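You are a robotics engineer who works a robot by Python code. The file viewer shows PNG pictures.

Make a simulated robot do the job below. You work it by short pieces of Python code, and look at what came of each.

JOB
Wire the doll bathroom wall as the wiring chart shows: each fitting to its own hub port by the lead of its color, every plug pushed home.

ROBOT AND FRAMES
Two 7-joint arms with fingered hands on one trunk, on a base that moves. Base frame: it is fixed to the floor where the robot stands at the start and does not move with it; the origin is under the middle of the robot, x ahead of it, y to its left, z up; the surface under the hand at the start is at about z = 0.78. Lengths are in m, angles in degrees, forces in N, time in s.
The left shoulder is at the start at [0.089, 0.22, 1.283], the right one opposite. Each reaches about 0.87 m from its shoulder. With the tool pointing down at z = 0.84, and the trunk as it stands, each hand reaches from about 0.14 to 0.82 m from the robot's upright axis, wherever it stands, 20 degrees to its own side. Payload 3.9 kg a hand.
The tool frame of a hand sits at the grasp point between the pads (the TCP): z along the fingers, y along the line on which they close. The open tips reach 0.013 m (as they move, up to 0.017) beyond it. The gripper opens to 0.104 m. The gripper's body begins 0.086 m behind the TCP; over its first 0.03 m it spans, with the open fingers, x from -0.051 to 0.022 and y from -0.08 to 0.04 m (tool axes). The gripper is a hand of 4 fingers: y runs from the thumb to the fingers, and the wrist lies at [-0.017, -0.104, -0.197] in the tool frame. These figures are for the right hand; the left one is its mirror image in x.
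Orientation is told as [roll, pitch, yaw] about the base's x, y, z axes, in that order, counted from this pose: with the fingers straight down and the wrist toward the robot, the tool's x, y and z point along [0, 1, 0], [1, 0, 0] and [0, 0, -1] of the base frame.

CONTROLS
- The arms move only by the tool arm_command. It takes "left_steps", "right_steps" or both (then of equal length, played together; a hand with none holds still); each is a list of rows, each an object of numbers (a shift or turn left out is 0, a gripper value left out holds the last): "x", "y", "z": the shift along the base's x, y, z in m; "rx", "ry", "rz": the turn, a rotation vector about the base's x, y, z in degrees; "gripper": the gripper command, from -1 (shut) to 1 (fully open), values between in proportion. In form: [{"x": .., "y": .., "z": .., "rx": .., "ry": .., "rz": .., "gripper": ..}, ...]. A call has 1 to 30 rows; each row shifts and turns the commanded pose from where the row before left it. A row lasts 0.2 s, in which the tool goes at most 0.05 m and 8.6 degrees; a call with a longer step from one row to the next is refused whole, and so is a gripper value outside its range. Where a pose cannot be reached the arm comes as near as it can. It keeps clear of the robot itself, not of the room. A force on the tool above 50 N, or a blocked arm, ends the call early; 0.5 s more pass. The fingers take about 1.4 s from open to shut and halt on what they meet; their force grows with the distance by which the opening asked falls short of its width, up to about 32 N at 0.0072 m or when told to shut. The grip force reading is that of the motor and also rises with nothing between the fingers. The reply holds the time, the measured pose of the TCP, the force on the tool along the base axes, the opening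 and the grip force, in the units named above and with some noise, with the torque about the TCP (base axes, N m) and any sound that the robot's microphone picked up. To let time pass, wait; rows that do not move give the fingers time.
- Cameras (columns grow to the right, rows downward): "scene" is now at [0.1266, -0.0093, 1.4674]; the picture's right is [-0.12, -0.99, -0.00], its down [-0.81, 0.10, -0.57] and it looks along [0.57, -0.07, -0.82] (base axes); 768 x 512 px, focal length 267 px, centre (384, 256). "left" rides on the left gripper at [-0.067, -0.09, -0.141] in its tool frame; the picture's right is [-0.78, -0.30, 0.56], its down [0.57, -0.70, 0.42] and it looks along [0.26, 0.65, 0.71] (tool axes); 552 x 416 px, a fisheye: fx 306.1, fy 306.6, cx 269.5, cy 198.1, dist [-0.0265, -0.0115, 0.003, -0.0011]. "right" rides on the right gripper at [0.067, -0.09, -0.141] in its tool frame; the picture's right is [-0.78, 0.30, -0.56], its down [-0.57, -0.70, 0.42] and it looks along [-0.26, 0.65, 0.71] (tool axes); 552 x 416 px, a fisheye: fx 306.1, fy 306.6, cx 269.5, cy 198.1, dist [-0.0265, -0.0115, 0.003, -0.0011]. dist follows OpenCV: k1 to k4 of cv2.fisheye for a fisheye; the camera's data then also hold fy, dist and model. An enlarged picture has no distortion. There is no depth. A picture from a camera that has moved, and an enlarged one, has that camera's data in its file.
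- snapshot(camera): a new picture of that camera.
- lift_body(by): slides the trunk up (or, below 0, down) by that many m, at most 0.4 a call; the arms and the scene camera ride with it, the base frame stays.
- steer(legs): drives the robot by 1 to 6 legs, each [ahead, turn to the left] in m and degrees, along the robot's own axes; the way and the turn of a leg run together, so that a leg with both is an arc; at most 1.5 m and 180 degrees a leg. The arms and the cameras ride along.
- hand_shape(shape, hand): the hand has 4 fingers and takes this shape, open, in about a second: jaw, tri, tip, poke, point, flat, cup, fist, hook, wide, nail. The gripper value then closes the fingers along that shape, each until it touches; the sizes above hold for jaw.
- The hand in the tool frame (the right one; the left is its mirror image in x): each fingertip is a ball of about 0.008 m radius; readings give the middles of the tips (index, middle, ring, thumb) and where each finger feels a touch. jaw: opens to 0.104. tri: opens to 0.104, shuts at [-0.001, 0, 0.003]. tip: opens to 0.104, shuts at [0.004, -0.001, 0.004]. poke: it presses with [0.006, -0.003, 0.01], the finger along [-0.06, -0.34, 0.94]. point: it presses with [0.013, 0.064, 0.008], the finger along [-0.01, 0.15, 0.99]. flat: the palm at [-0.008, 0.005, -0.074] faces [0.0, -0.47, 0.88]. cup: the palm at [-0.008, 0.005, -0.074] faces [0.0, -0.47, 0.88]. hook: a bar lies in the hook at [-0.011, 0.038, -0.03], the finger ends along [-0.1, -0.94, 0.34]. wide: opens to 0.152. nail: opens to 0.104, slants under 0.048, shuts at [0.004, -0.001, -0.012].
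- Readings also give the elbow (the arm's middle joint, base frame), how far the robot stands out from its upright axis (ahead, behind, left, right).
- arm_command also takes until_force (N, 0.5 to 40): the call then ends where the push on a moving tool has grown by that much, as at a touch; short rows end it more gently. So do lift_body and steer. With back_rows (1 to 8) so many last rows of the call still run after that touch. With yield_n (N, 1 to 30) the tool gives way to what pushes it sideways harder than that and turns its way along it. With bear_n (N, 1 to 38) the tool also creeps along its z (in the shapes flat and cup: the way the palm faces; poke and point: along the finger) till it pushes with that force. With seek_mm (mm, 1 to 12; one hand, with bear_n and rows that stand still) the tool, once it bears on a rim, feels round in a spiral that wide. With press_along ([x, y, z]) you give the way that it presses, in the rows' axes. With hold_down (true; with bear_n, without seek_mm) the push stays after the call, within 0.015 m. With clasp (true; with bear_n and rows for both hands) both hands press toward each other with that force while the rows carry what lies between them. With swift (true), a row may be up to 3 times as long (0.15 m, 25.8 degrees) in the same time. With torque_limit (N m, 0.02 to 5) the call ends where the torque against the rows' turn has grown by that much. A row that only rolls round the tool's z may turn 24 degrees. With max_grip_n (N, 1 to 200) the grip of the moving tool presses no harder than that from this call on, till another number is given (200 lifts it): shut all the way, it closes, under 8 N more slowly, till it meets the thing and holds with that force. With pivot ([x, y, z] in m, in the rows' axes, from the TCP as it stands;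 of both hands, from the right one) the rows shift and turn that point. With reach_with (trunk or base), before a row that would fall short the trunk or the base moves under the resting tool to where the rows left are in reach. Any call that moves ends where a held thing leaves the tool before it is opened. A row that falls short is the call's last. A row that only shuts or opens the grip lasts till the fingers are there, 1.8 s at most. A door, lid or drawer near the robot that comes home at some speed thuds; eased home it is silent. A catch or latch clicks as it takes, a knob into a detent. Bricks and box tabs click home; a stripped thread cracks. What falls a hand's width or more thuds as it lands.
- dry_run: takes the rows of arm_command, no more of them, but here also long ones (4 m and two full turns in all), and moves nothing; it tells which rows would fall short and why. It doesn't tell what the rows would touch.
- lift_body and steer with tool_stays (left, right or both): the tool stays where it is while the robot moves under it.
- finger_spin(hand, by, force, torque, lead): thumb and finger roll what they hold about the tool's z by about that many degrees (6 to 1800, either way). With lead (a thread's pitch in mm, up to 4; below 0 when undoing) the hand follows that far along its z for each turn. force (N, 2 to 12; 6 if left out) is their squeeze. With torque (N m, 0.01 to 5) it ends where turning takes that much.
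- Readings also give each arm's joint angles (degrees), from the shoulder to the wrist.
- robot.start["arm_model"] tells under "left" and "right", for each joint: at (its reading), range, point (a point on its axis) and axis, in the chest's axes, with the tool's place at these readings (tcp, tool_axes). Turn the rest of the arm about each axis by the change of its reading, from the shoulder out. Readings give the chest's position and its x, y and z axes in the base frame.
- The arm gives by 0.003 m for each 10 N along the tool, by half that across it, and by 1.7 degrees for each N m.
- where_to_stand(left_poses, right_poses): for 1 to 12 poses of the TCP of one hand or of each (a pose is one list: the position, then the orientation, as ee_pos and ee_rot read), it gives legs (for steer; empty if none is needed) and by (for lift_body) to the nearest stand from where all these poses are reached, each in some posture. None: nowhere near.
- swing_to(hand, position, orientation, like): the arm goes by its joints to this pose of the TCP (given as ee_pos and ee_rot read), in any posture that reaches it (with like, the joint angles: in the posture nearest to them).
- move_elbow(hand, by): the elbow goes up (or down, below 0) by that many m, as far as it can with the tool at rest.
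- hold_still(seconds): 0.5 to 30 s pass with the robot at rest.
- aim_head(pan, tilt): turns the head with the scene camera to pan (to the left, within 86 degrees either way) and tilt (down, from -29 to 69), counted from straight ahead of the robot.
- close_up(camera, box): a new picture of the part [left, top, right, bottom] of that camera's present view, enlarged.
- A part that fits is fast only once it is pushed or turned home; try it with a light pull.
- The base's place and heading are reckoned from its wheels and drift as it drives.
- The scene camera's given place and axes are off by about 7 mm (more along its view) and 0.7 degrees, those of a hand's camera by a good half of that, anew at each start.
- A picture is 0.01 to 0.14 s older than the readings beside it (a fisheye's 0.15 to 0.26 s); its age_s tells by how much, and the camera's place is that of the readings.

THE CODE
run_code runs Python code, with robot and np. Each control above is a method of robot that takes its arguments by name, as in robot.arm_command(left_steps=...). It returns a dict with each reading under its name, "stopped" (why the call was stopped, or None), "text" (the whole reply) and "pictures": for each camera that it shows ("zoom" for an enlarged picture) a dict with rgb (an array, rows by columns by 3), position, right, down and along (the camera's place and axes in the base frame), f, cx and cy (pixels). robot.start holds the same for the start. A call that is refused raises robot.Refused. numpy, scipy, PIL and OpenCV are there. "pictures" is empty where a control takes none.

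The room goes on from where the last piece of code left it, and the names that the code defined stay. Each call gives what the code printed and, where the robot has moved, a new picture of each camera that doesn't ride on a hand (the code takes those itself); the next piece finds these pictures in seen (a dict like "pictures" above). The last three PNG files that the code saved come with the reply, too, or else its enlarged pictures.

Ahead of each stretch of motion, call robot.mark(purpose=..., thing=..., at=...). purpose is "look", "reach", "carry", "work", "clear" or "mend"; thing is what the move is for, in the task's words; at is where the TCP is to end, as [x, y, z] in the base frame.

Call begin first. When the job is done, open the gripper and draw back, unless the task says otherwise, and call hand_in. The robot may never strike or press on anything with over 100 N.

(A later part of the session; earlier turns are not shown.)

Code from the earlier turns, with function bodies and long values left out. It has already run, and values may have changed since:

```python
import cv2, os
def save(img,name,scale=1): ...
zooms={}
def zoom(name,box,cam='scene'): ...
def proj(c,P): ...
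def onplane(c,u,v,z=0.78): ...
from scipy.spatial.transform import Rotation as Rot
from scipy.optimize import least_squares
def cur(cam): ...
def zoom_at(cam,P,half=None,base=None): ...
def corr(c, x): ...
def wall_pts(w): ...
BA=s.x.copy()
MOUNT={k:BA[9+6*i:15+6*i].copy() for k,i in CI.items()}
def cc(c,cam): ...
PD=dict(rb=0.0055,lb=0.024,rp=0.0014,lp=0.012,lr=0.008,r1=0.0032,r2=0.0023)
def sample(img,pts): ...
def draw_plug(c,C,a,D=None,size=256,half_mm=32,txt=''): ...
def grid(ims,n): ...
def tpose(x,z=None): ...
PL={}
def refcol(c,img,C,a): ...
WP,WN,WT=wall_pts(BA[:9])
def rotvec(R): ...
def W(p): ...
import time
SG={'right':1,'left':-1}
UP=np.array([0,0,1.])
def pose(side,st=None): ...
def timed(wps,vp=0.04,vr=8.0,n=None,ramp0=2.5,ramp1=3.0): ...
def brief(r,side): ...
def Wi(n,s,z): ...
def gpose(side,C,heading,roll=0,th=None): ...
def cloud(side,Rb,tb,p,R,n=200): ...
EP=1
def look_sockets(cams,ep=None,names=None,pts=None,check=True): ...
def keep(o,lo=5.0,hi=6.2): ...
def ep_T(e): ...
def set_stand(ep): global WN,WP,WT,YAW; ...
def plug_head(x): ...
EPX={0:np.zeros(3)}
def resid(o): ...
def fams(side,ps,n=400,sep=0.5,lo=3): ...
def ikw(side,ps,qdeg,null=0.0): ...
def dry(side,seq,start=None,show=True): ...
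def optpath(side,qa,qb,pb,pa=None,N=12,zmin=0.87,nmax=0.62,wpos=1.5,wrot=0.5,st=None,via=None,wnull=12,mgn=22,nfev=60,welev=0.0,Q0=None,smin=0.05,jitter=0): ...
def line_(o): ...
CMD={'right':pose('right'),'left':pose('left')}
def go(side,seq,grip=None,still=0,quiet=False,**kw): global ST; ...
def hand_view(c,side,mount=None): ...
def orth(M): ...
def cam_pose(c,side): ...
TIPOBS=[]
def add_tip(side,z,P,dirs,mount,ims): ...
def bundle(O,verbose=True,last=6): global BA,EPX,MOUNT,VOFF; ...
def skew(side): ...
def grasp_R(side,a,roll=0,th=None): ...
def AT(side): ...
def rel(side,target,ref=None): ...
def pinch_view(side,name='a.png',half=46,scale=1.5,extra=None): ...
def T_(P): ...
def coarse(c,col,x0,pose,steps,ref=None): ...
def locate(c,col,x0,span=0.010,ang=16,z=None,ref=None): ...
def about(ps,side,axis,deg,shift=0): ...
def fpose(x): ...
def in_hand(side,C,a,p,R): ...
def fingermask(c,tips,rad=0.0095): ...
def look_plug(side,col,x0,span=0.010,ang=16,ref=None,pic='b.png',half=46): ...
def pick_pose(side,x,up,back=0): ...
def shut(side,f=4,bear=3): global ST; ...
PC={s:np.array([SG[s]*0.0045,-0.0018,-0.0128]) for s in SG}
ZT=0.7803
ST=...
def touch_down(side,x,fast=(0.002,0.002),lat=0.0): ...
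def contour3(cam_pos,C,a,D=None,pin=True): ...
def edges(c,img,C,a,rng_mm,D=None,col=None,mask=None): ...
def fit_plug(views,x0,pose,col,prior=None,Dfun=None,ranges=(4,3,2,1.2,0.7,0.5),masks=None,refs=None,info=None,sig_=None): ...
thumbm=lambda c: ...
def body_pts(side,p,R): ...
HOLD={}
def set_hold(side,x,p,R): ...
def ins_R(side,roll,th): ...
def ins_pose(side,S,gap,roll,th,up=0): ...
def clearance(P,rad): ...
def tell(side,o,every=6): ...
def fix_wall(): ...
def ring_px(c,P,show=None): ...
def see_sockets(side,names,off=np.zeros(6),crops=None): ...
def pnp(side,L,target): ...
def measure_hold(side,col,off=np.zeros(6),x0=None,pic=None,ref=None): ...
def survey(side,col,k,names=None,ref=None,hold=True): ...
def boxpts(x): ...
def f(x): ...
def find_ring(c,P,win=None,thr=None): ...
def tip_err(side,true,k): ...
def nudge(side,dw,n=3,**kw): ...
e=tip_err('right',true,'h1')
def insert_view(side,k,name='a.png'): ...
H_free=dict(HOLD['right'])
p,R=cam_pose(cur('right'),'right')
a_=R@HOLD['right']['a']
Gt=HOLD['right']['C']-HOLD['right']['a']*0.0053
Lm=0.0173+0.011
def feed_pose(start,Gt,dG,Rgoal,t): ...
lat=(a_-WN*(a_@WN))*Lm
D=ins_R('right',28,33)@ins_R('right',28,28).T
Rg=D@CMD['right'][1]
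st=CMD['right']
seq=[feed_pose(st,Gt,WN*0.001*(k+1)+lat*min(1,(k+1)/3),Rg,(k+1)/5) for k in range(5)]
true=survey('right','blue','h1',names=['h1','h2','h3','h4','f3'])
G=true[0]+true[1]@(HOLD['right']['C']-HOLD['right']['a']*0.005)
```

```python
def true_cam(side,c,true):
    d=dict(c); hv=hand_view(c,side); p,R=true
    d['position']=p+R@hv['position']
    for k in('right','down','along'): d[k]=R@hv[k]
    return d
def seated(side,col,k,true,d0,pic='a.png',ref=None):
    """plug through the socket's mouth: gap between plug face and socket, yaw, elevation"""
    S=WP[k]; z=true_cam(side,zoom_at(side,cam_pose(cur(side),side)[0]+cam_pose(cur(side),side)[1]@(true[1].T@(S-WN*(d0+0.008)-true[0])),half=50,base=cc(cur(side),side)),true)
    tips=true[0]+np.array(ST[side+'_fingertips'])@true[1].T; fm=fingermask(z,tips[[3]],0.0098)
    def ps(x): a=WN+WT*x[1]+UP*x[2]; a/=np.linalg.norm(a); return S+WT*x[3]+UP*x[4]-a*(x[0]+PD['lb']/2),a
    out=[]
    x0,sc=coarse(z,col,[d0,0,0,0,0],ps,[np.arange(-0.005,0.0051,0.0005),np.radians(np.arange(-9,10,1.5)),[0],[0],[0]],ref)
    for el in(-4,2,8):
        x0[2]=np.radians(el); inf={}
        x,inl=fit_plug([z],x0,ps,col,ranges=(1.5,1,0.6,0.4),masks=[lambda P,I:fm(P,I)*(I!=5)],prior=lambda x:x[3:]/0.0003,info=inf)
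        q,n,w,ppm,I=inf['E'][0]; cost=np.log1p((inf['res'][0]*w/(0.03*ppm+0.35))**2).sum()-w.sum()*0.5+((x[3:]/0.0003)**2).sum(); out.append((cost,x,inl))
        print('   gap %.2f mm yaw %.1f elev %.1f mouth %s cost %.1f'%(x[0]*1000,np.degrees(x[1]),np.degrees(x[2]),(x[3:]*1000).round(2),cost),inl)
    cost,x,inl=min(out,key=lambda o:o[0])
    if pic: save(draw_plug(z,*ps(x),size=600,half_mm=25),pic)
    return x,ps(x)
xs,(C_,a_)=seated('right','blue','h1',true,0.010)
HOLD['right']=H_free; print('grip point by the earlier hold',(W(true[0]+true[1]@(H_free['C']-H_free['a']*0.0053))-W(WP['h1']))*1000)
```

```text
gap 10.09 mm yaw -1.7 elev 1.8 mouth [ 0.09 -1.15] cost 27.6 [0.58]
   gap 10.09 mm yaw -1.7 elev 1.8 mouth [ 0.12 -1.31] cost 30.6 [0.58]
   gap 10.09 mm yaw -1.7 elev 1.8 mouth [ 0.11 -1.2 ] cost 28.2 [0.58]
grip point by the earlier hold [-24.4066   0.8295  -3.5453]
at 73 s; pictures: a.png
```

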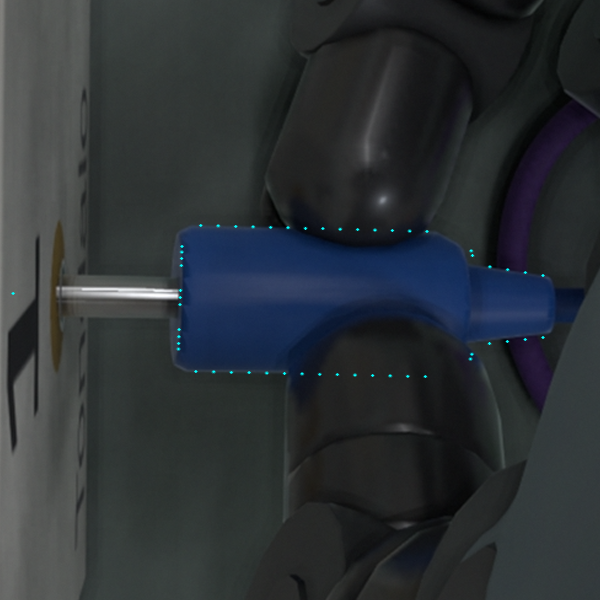

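```python
p0,R_0=CMD['right']; lat=UP*0.0032-WT*0.0008
seq=[(p0+lat*min(1,(k+1)/3)+WN*0.001*max(0,k-1),R_0) for k in range(7)]
r=go('right',seq,still=2,until_force=8); insert_view('right','h1'); print(r['right_wrist_torque'])
```

```text
t 74.9 stop None | right [0.7738, 0.0313, 0.8025] [20.2, 37.2, -136.7] F [-4.5, 2.4, -1.0] open 0.0034 grip 10.1 q [64.0, 32.3, -40.0, 42.4, -137.3, 91.0, 4.5]
    ['left_mean force: [0.21, -0.3, -0.51]', 'right_mean force: [-4.46, 3.02, -0.67]', 'right_touch: [[0.0051, 0.0036, -0.0082], -, -, [0.0023, -0.0067, -0.0084]]', "right joints allow a turn about the tool's z of: [200.0, -140.0]"]
    off cmd mm [-0.7  1.  -0.4] deg [-0.01  0.13  0.16]
[-0.03, -0.02, 0.0]
at 75 s; pictures: scene, a.png
```

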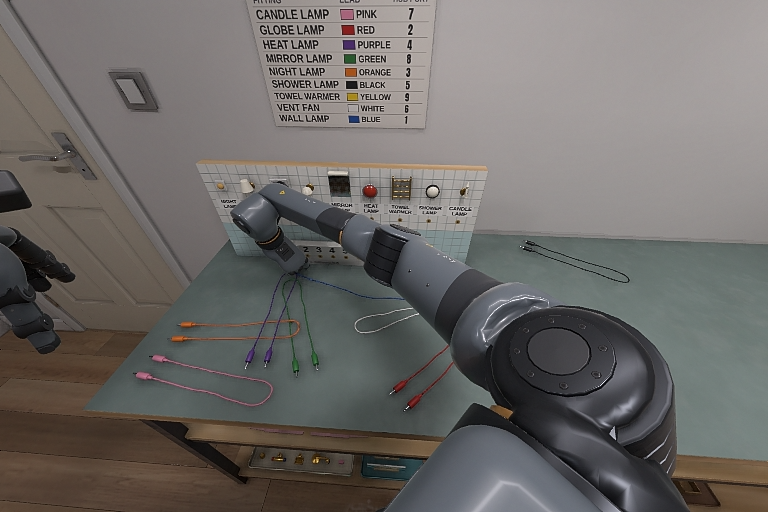

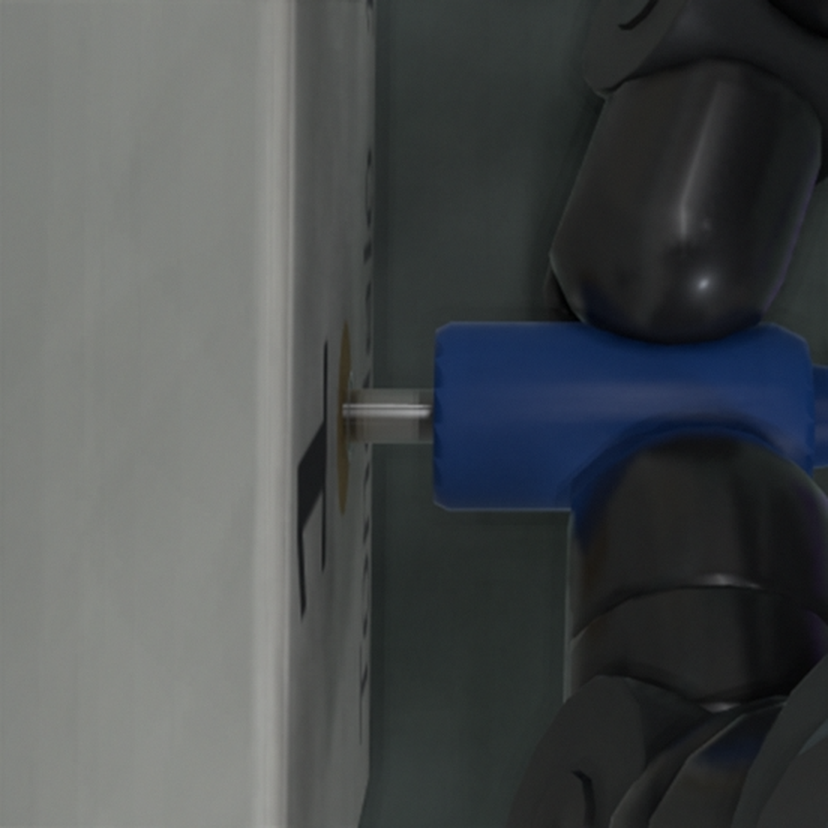

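```python
p0,R_0=CMD['right']
seq=[(p0+WN*0.0012*(k+1),R_0) for k in range(7)]
r=go('right',seq,still=2,until_force=5); insert_view('right','h1'); print(r['right_wrist_torque'])
```

```text
t 76.9 stop None | right [0.7786, 0.0294, 0.8038] [20.2, 37.2, -136.8] F [-8.5, 2.3, -0.2] open 0.004 grip 10.1 q [64.8, 31.8, -40.0, 40.0, -137.4, 90.2, 3.3]
    ['left_mean force: [0.09, -0.32, -0.08]', 'right_mean force: [-8.95, 3.16, -0.59]', 'right_touch: [[0.0053, 0.0025, -0.0078], -, -, [0.0001, -0.0069, -0.0106]]', "right joints allow a turn about the tool's z of: [200.0, -140.0]"]
    off cmd mm [-3.6  2.5  0.9] deg [-0.01  0.13  0.06]
[-0.02, -0.03, -0.04]
at 77 s; pictures: scene, a.png
```

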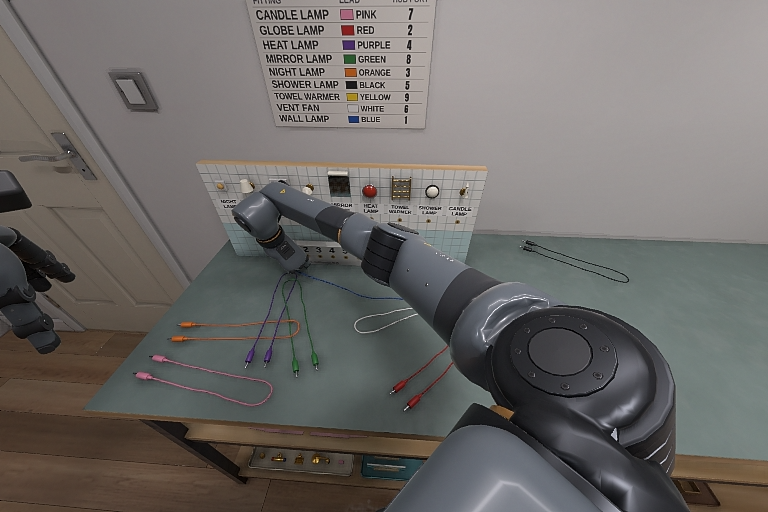

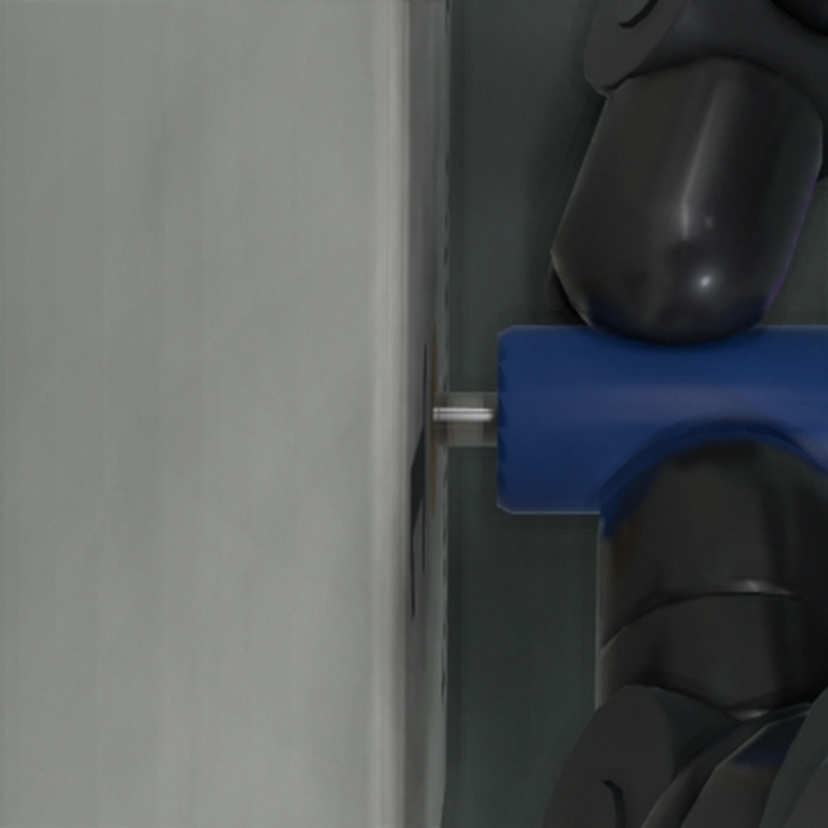

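```python
p0,R_0=CMD['right']; Gt=PC['right']+R_0.T@(-UP*0.003)
D=ins_R('right',28,36)@ins_R('right',28,33).T; Rg=D@R_0
seq=[feed_pose(CMD['right'],Gt,-WN*0.0015*min(1,(k+1)/2),Rg,min(1,(k+1)/3)) for k in range(3)]
r=go('right',seq,grip=-1,still=3,max_grip_n=28); print(r['right_fingertips']); insert_view('right','h1','a.png')
if r['right_grip_force']>13 and r['right_opening']>0.0005:
    p0,R_0=CMD['right']; seq=[(p0+WN*0.0012*(k+1),R_0) for k in range(7)]
    r=go('right',seq,still=2,until_force=14); insert_view('right','h1','b.png'); print(r['right_wrist_torque'])
```

```text
t 78.2 stop None | right [0.7803, 0.0269, 0.8039] [23.1, 38.4, -136.4] F [-6.6, 0.9, -0.4] open 0.0022 grip 27.8 q [64.3, 32.1, -41.0, 42.1, -138.8, 89.7, 6.6]
    ['left_mean force: [-0.06, -0.55, -0.16]', 'right_mean force: [-7.28, 1.66, -0.57]', 'right_touch: [[0.0048, 0.0023, -0.0058], -, -, [0.0005, -0.0057, -0.0089]]', "right joints allow a turn about the tool's z of: [200.0, -140.0]"]
    off cmd mm [-1.  -0.3  0.8] deg [0.13 0.14 0.09]
[[0.0082, 0.0075, -0.0112], [-0.0113, -0.0025, -0.0569], [-0.0297, -0.0051, -0.0645], [-0.0042, -0.0107, -0.014]]
t 80.2 stop None | right [0.7843, 0.026, 0.8038] [23.0, 38.4, -136.5] F [-11.5, 4.3, -2.0] open 0.0018 grip 28.3 q [64.9, 31.8, -40.9, 40.1, -138.8, 89.0, 5.6]
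    ['left_mean force: [0.27, 0.35, -0.27]', 'right_mean force: [-12.08, 3.9, -1.86]', 'right_touch: [[0.0047, 0.0043, -0.008], -, -, [-0.0018, -0.0051, -0.0099]]', "right joints allow a turn about the tool's z of: [200.0, -140.0]", 'heard: snap']
    off cmd mm [-4.7  2.2  0.7] deg [0.19 0.2  0.05]
[0.04, -0.07, -0.09]
at 80 s; pictures: scene, a.png, b.png
```

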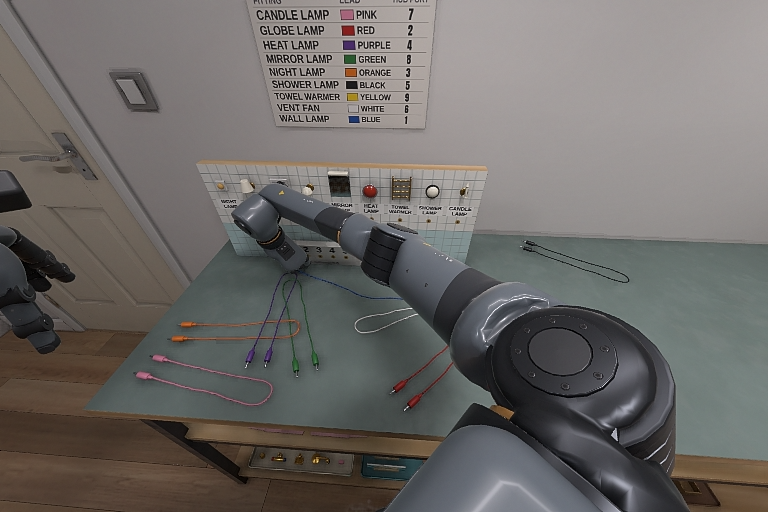

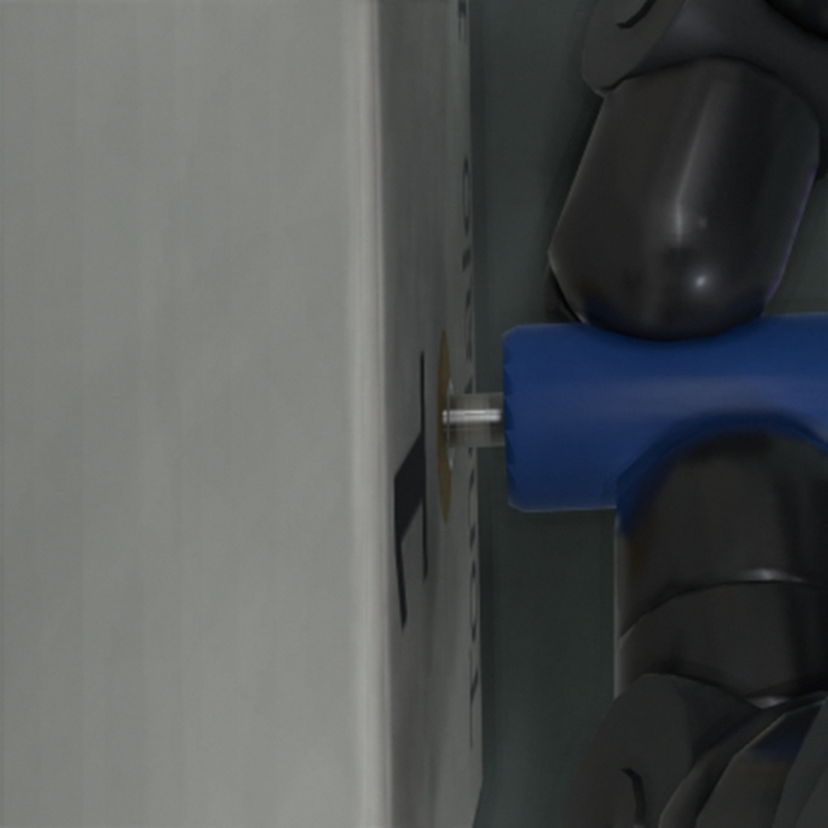

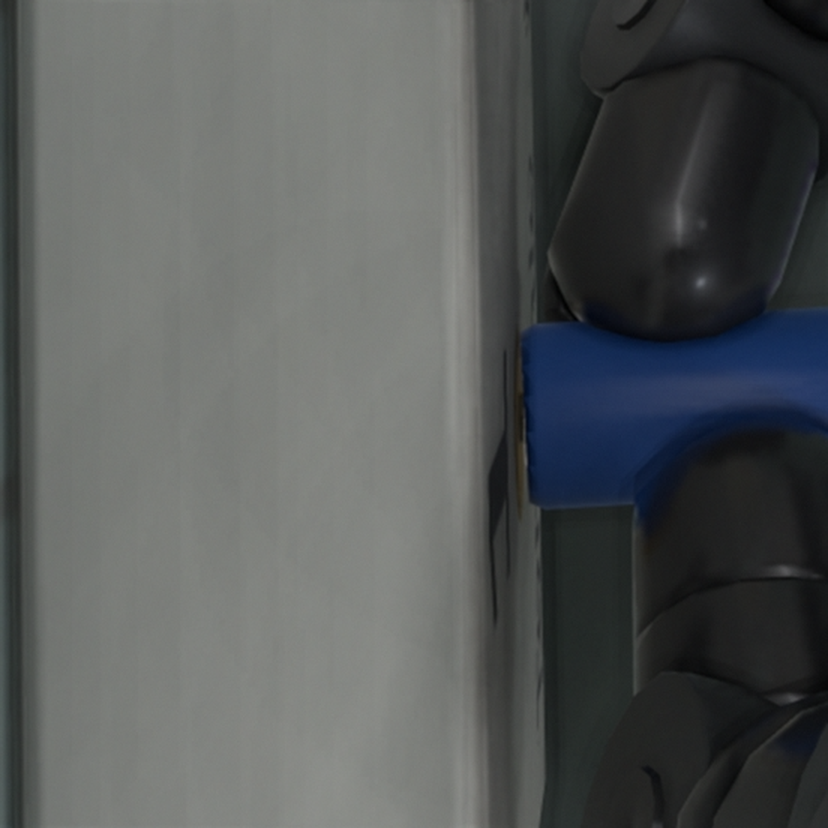

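```python
p0,R_0=CMD['right']
r=go('right',[(p0-WN*s_,R_0) for s_ in(0.002,0.004,0.0052,0.006)],still=2); insert_view('right','h1','a.png')
robot.mark(purpose='clear',thing='blue plug in hub port 1',at=(CMD['right'][0]-WN*0.06+UP*0.05).round(3).tolist())
r=robot.arm_command(right_steps=[dict(gripper=-0.6)],max_grip_n=5); ST=r
p0,R_0=CMD['right']; upd=Rot.from_rotvec(WN*np.radians(28)).apply(UP)
seq=timed([(p0,R_0),(p0-WN*0.012+upd*0.012,R_0),(p0-WN*0.06+UP*0.05-WT*0.02,R_0)],vp=0.02)
r=go('right',seq,still=1); save(cur('right')['rgb'],'b.png',1.5)
z=zoom_at('right',WP['h1']-WN*0.012,base=cc(cur('right'),'right')); save(z['rgb'],'c.png',1.3)
```

```text
t 81.5 stop None | right [0.7835, 0.0251, 0.8022] [23.2, 38.3, -136.5] F [-2.3, -1.0, 0.2] open 0.0 grip 28.4 q [64.7, 31.9, -41.0, 41.0, -138.8, 89.3, 6.1]
    ['left_mean force: [-0.31, -0.08, 0.1]', 'right_mean force: [-2.19, 0.01, 0.01]', 'right_touch: [[0.0054, 0.003, -0.0063], -, -, [-0.0018, -0.0055, -0.0102]]', "right joints allow a turn about the tool's z of: [200.0, -140.0]"]
    off cmd mm [-0.  -1.2 -0.9] deg [ 0.01  0.16 -0.07]
t 84.6 stop None | right [0.7221, 0.0325, 0.8543] [23.2, 38.5, -136.2] F [-0.3, 0.2, 0.2] open 0.021 grip 0.2 q [60.4, 40.5, -41.0, 65.7, -134.0, 101.7, 16.3]
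    ["right joints allow a turn about the tool's z of: [190.0, -150.0]"]
    off cmd mm [1.5 0.1 1.2] deg [0.14 0.02 0.23]
at 85 s; pictures: scene, a.png, b.png, c.png
```

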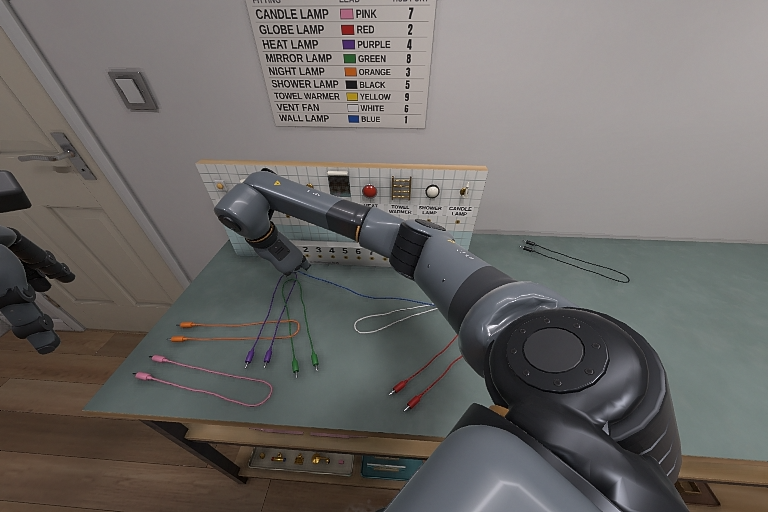

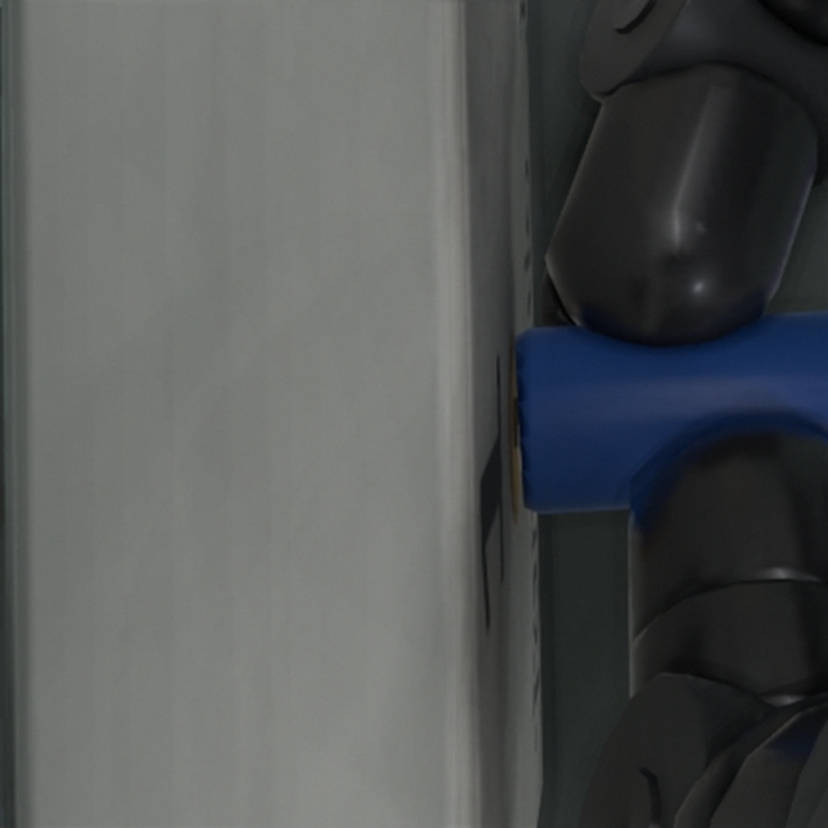

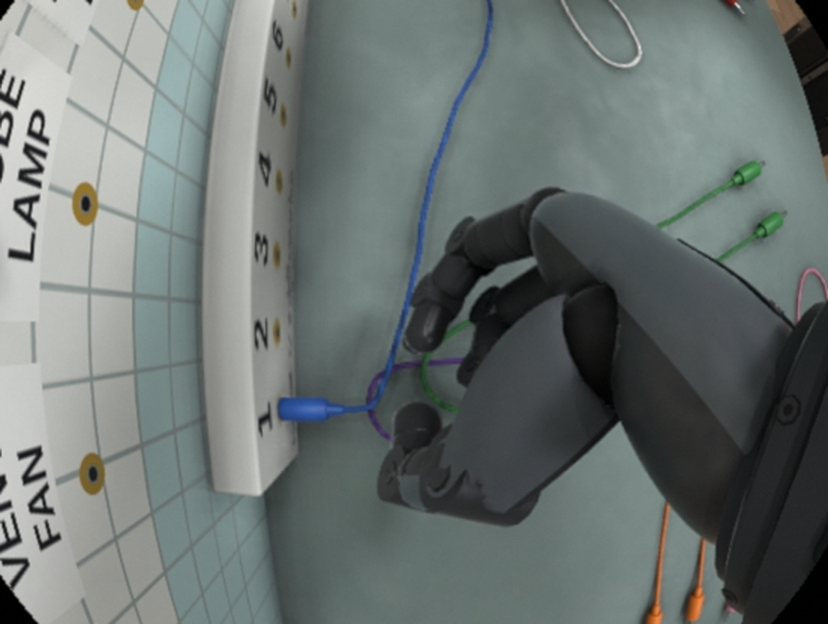

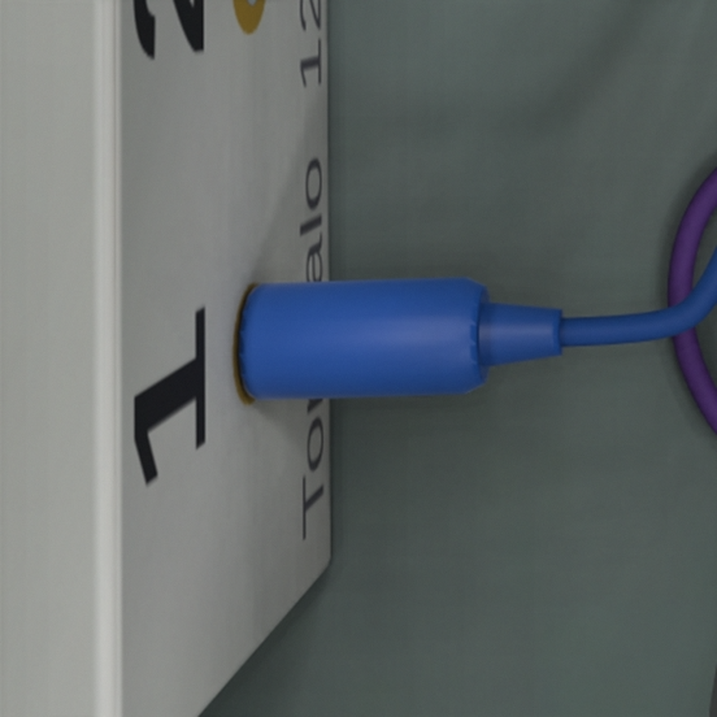

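```python
DONE={'h1':'blue'}
def stand_T(n,s,h,dz):
    yaw=YAW+np.radians(h); return Rot.from_euler('z',yaw).as_matrix(), WN*n+WT*s+UP*(1.2715+dz)
def sock_pose(side,k,roll,th=30,gap=0.0): return gpose(side,WP[k]-WN*(0.017+gap)+UP*0.003,0,roll,np.radians(th))
def best_margin(side,stand,ps,n=60):
    Rb,tb=stand_T(*stand); q,m,ez=cloud(side,Rb,tb,*ps,n=n); return int(m.max()) if len(m) else -1
t0=time.time()
poses={k+'/'+str(r_):sock_pose('left',k,r_) for k,r_ in[('h2',-18),('h4',-18),('h6',-18),('h9',-18),('f1',10),('f2',10),('f4',10),('f6',10),('f9',10)]}
for nm,(n_,s_,h_) in dict(blue=(0.58,-0.22,-95),blue2=(0.56,-0.27,-140),red=(0.365,0.023,132),orange=(0.47,0.524,95),purple=(0.405,0.32,-175),green=(0.4,0.22,-155),pink=(0.37,0.53,81)).items(): poses[nm]=gpose('left',Wi(n_,s_,0.789),h_)
print(list(poses))
for dz in(-0.17,-0.05):
    for h_ in(-30,-15,0): print(dz,h_,[best_margin('left',(0,0,h_,dz),ps,40) for ps in poses.values()])
poses={k+'/'+str(r_):sock_pose('right',k,r_) for k,r_ in[('h5',26),('h7',26),('h9',26),('f3',30),('f5',20),('f6',20),('f9',10)]}
for nm,(n_,s_,h_) in dict(black=(0.852,-0.39,60),white=(0.56,-0.12,-71),pink=(0.37,0.53,81),purple=(0.405,0.32,-175),green=(0.4,0.22,-155),yellow=(0.41,-0.2,-174)).items(): poses[nm]=gpose('right',Wi(n_,s_,0.789),h_)
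print(list(poses))
for dz in(-0.17,-0.05):
    for h_ in(20,35,50): print(dz,h_,[best_margin('right',(0,0,h_,dz),ps,40) for ps in poses.values()])
print(time.time()-t0)
```

```text
['h2/-18', 'h4/-18', 'h6/-18', 'h9/-18', 'f1/10', 'f2/10', 'f4/10', 'f6/10', 'f9/10', 'blue', 'blue2', 'red', 'orange', 'purple', 'green', 'pink']
-0.17 -30 [26, 15, 22, 14, 37, 43, 29, 9, 25, 31, 51, 30, 32, 18, 24, 27]
-0.17 -15 [27, 22, 18, 10, 40, 38, 25, 26, 6, 36, 50, 39, 28, 33, 22, 34]
-0.17 0 [27, 23, 19, -1, 32, 40, 35, 29, -1, 31, 27, 49, 26, 48, 29, 23]
-0.05 -30 [38, 33, 26, 18, 46, 44, 41, 39, 33, 46, 59, 44, 39, 39, 20, 41]
-0.05 -15 [29, 32, 21, 13, 37, 49, 30, 32, 8, 41, 42, 50, 33, 51, 39, 42]
-0.05 0 [22, 20, -1, -1, 34, 35, 38, 27, -1, 21, -1, 39, 28, 60, 45, 38]
['h5/26', 'h7/26', 'h9/26', 'f3/30', 'f5/20', 'f6/20', 'f9/10', 'black', 'white', 'pink', 'purple', 'green', 'yellow']
-0.17 20 [21, 37, 38, -1, 11, 30, 19, 34, 26, -1, 51, 43, 36]
-0.17 35 [37, 32, 26, -1, 27, 29, 23, 46, 25, -1, 38, 29, 17]
-0.17 50 [42, 26, 46, 25, 23, 26, 27, 42, 31, 27, 23, 28, 17]
-0.05 20 [7, 28, 42, -1, 9, 27, 29, -1, 33, -1, 40, 53, 50]
-0.05 35 [34, 46, 47, -1, 31, 37, 31, -1, 37, -1, 52, 43, 29]
-0.05 50 [30, 50, 48, 25, 39, 39, 39, -1, 39, 10, 39, 41, 30]
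10.461508989334106
at 85 s; pictures: none, as the robot has not moved
```

```python
park=gpose('right',Wi(0.55,-0.20,0.93),50); cands=[]
F=fams('right',park,n=150)
F=sorted(F,key=lambda q:np.abs((q-np.array(ST['right_joint angles']))).sum())[:3]
for qb in F:
    o=optpath('right',ST['right_joint angles'],qb,park,pa=CMD['right'],zmin=0.87,nmax=0.60); print(line_(o)); cands.append(o)
o=min(cands,key=lambda o:o['cost']+100*o['simerr']); tell('right',o); t=dry('right',o['rows'])
```

```text
[156  37 116 138 -64 -15 -59] 6 1.4
    [129  19 118 138 -71 -38 -29] 5 1.31
    [ -60   42   68  139 -128   92  -78] 5 1.03
    [166  43 110 140 -45 -12 -88] 4 1.41
    [ 94  -2 106 140 -63 -69  -9] 3 1.12
    [ 166   43  131  140 -138   12   20] 3 1.41
('cost 3.2 mg 5 rows 18 simerr 0.000', [-58, 42, 68, 139, -129, 93, -79], [-61, 43, 69, 139, -128, 91, -77], 0.036)
('cost 15.1 mg 4 rows 50 simerr 0.000', [165, 42, 132, 140, -139, 11, 23], [163, 41, 133, 142, -147, 13, 33], 0.045)
('cost 11.4 mg 4 rows 47 simerr 0.000', [94, -1, 105, 140, -63, -69, -9], [100, 1, 109, 140, -65, -64, -12], 0.022)
cost 3.18 margin 5 {'wall': 0.071, 'lamps': 0.036, 'hub': 0.062, 'room': 0.256, 'table': 0.059}
     [0.641 0.317 0.865] head -3 elev 10 [  60   40  -41   66 -134  102   16]
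     [0.617 0.286 0.887] head 5 elev 2 [  50   50  -32   81 -122  100   10]
     [0.598 0.242 0.915] head 14 elev 0 [  40   60  -22   94 -112   98    3]
     [0.589 0.193 0.939] head 21 elev 2 [  28   68  -11  103 -104   95   -6]
     [0.587 0.145 0.957] head 28 elev 5 [ 16  76   0 108 -99  93 -16]
     [0.59  0.103 0.965] head 35 elev 8 [  3  79  13 112 -98  93 -27]
     [0.596 0.06  0.965] head 43 elev 9 [ -10   78   26  114 -102   95  -38]
     [0.6   0.009 0.959] head 48 elev 9 [ -22   73   39  118 -107   97  -50]
     [ 0.596 -0.052  0.949] head 52 elev 8 [ -34   64   51  124 -114   98  -61]
     [ 0.581 -0.123  0.938] head 52 elev 6 [ -46   54   61  131 -121   96  -71]
     [ 0.55 -0.2   0.93] head 50 elev 0 [ -58   42   68  139 -129   93  -79]
every row is in reach
at 85 s; pictures: scene
```

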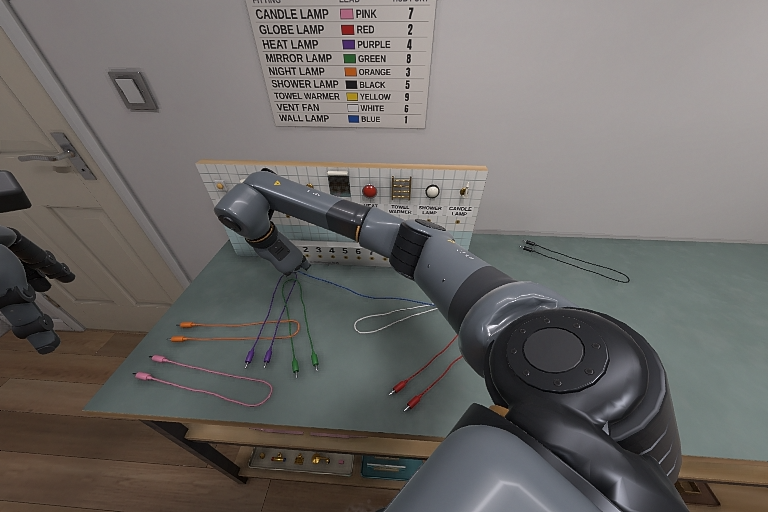

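```python
park=gpose('right',Wi(0.59,0.08,0.91),30)
qb,e=ikw('right',park,[5,75,10,110,-105,90,-30]); o=optpath('right',ST['right_joint angles'],qb,park,pa=CMD['right'],zmin=0.87,nmax=0.60); print(line_(o),o['clear']); t=dry('right',o['rows'])
if t.startswith('every') and min(o['clear'].values())>0.02:
    robot.mark(purpose='clear',thing='right hand out of the left arm\'s way',at=park[0].round(3).tolist())
    r=go('right',o['rows'])
    robot.mark(purpose='reach',thing='blue lead, second plug',at=[0.51,-0.16,1.18])
    r=robot.lift_body(by=0.11); ST=r
    r=robot.steer(legs=[[0,-68]]); ST=r; print(r['stopped'],r['robot x, y, heading'],r['chest position'])
    r=robot.aim_head(pan=30,tilt=47); ST=r
    CMD={s:pose(s) for s in SG}; brief(r,'left'); brief(r,'right')
```

```text
('cost 1.7 mg 6 rows 15 simerr 0.000', [59, 87, -59, 113, -112, 109, -6], [52, 85, -50, 113, -115, 112, -7], 0.045) {'wall': 0.077, 'lamps': 0.045, 'hub': 0.062, 'room': 0.262, 'table': 0.059}
every row is in reach
t 87.8 stop None | right [0.5736, -0.167, 0.8979] [23.9, 8.2, -105.2] F [1.7, 0.0, 0.0] open 0.021 grip 0.0 q [56.7, 86.1, -55.9, 113.3, -113.3, 110.3, -6.8]
    ["right joints allow a turn about the tool's z of: [180.0, -210.0]"]
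    off cmd mm [1.2 0.5 1.5] deg [-0.06 -0.15  0.4 ]
None [-0.0003, 0.0034, -45.2] [0.0007, -0.0007, 1.2128]
t 95.0 stop None | left [0.4238, -0.3024, 1.1833] [0.0, 0.1, -45.2] F [-0.5, -0.1, 1.0] open 0.1041 grip 0.1 q [64.0, 50.0, -33.8, 128.7, 58.4, -111.2, 71.2]
t 95.0 stop None | right [0.0721, -0.5937, 1.0083] [23.4, 8.1, -172.0] F [0.6, 0.2, 0.1] open 0.021 grip 0.1 q [57.0, 86.2, -56.1, 112.9, -112.7, 110.3, -7.2]
at 95 s; pictures: scene
```

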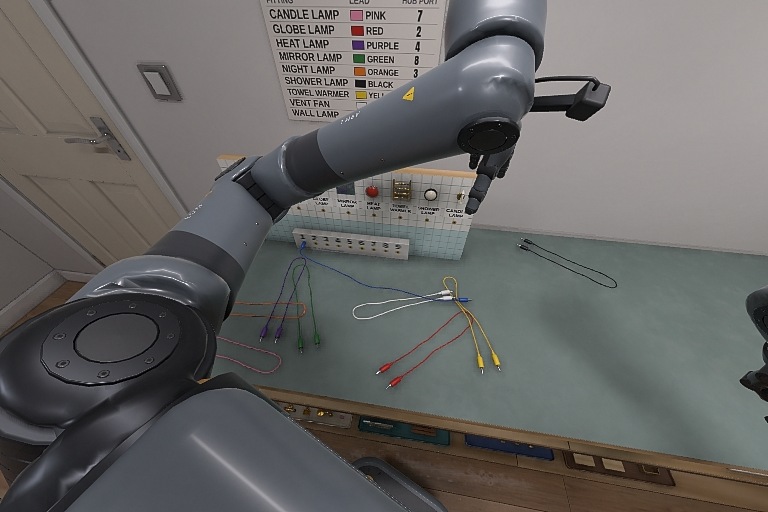

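```python
def relocate(names=None,pic=True):
    """new stand: the wall's place from the head camera, its shape being known"""
    global EP
    EP+=1; EPX[EP]=EPX[EP-1].copy(); set_stand(EP)
    O=keep(look_sockets(['scene'],names=[k for k in WP if k not in DONE and (names is None or k in names)],check=pic),5.2,6.3); pts,_,_=wall_pts(BA[:9])
    def f(x):
        Re,te=ep_T(x[:3]); r=[]
        for ep,cam,k,c,uv in O: r.append((proj(corr(c,MOUNT['scene']+x[3:]),Re@pts[k]+te)[0]-uv-0.5)/0.4)
        return np.concatenate(r+[x[3:]/[.0005,.0005,.0005,.001,.001,.001]])
    s=least_squares(f,np.r_[EPX[EP],np.zeros(6)],x_scale=1e-3,loss='soft_l1'); EPX[EP]=s.x[:3]; set_stand(EP)
    print(len(O),'sockets; stand',s.x[:3],'view',(s.x[3:]*1000).round(1),'rms',np.sqrt((s.fun[:-6]**2).mean())*0.4,'robot n,s,heading',W(np.r_[ST['chest position']])[:2],ST['robot x, y, heading'][2]-np.degrees(YAW))
OLDST={k:(W(tpose(x)[0])[:2],plug_head(x)) for k,x in PL.items()}
relocate(pic=False)
z=zoom('x',[410,265,500,325]); save(z['rgb'],'a.png',1.3)
save(cur('left')['rgb'],'b.png',1.5)
```

```text
15 sockets; stand [0.     0.0001 0.0065] view [-0.  -0.  -0.   0.4 -0.3  0.3] rms 0.09995018381484454 robot n,s,heading [ 0.0007 -0.0008] -21.531479262919852
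at 95 s; pictures: a.png, b.png
```

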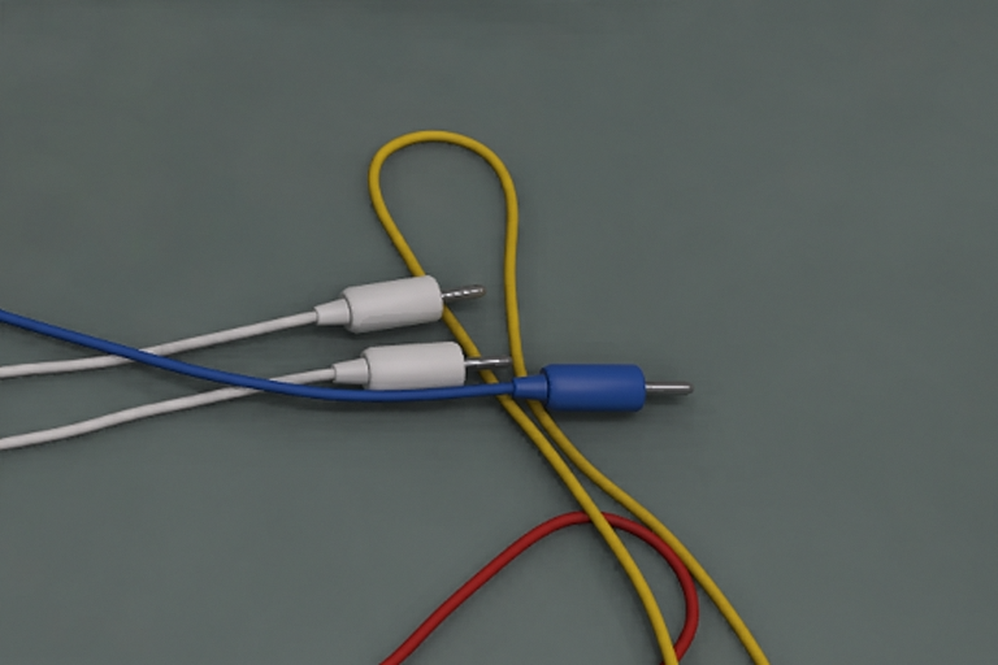

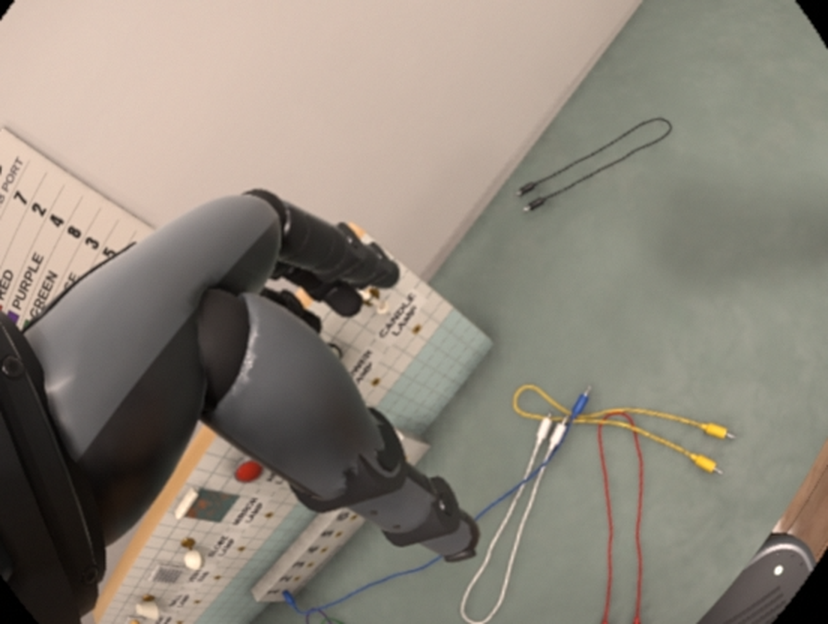

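```python
def tune_mount(side,obs_):
    m0=MOUNT[side].copy()
    def f(x):
        r=[]
        for c,P,uv in obs_:
            hv=hand_view(c,side,m0+np.r_[x,0,0,0]); r.append((proj(hv,P)[0]-uv)*((P-hv['position'])@hv['along'])/hv['f']/0.0006)
        return np.concatenate(r+[x/[.004,.004,.0015]])
    s=least_squares(f,np.zeros(3),x_scale=1e-3); MOUNT[side]=m0+np.r_[s.x,0,0,0]; print('mount',MOUNT[side],'res mm',(s.fun[:-3]*0.6).round(1))
TL=np.array(ST['left_fingertips']); b=cur('left'); p,R=cam_pose(b,'left'); ims=[]; n0=len(TIPOBS)
for i,dirs in((0,np.arange(-20,120,7)),(1,np.arange(-20,120,7)),(3,np.arange(-45,15,4))):
    z=zoom_at('left',p+R@TL[i],base=cc(b,'left')); add_tip('left',z,TL[i],dirs,MOUNT['left'],ims)
save(grid(ims,3),'a.png',1.5)
```

```text
left [-0.0119  0.0596  0.0025] [-0.07 -0.23  8.06]
left [0.0115 0.0598 0.004 ] [-0.16 -0.86  8.03]
left [-0.0003 -0.06    0.0017] [-0.05  0.61  8.23]
at 95 s; pictures: a.png
```

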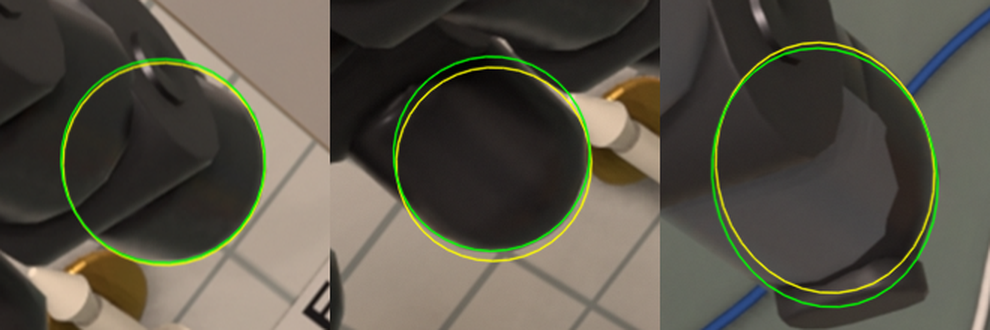

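```python
def topview(name='top.png',srange=(0.62,-0.42),nrange=(0.76,0.27),ppm=1200):
    Wd=int((srange[0]-srange[1])*ppm);H_=int((nrange[0]-nrange[1])*ppm); S,N_=np.meshgrid(np.linspace(*srange,Wd),np.linspace(*nrange,H_))
    P=(N_[...,None]*WN+S[...,None]*WT+UP*(ZT+0.003)).reshape(-1,3); b=cc(cur('scene'),'scene'); uv=proj(b,P); out=np.zeros((len(P),3),np.uint8)
    u0,v0=np.maximum(uv.min(0),0); u1,v1=np.minimum(uv.max(0),[768,512])
    for l in np.arange(u0,u1,240):
        for t in np.arange(v0,v1,160):
            l_=int(min(l-3,768-246)); t_=int(min(t-2,512-164)); z=cc(robot.close_up(camera='scene',box=[max(0,l_),max(0,t_),max(0,l_)+246,max(0,t_)+164])['pictures']['zoom'],'scene')
            q=proj(z,P); m=(q[:,0]>1)&(q[:,0]<767)&(q[:,1]>1)&(q[:,1]<511); out[m]=sample(z['rgb'].astype(float),q[m]).astype(np.uint8)
    im=np.clip(out.reshape(H_,Wd,3)*1.35,0,255).astype(np.uint8)
    for s_ in np.arange(np.ceil(srange[1]*10)/10,srange[0],0.1):
        x=int((srange[0]-s_)*ppm); cv2.putText(im,'%.1f'%s_,(x-10,H_-4),0,0.4,(255,255,0))
        for n_ in np.arange(np.ceil(nrange[1]*10)/10,nrange[0],0.1):
            y=int((nrange[0]-n_)*ppm); cv2.drawMarker(im,(x,y),(0,255,255),cv2.MARKER_CROSS,5); cv2.putText(im,'%.1f'%n_,(2,y+4),0,0.4,(255,255,0))
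    save(im,name)
def wx(n,s,h): P=Wi(n,s,0); return np.array([P[0],P[1],YAW+np.radians(h)])
def scene_plug(col,x0,span=0.012,ang=20,ims=None,ref=None):
    z=cc(zoom_at('scene',tpose(x0)[0],base=cc(cur('scene'),'scene')),'scene')
    ref=refcol(z,z['rgb'].astype(float),*tpose(x0)) if ref=='auto' else ref
    x,inl,sc=locate(z,col,x0,span,ang,ref=ref); print(col,'n,s',W(tpose(x)[0])[:2],'head %.1f'%plug_head(x),inl,sc)
    if ims is not None: ims.append(draw_plug(z,*tpose(x),size=300,txt=col))
    return x
P=onplane(cc(zooms['x'],'scene'),596/1.3,388/1.3,ZT+0.006); ims=[]
xb=scene_plug('blue',[P[0],P[1],YAW-np.pi/2],ims=ims)
topview()
```

```text
blue n,s [ 0.581  -0.1636] head -81.3 0.98 0.87
at 95 s; pictures: top.png
```

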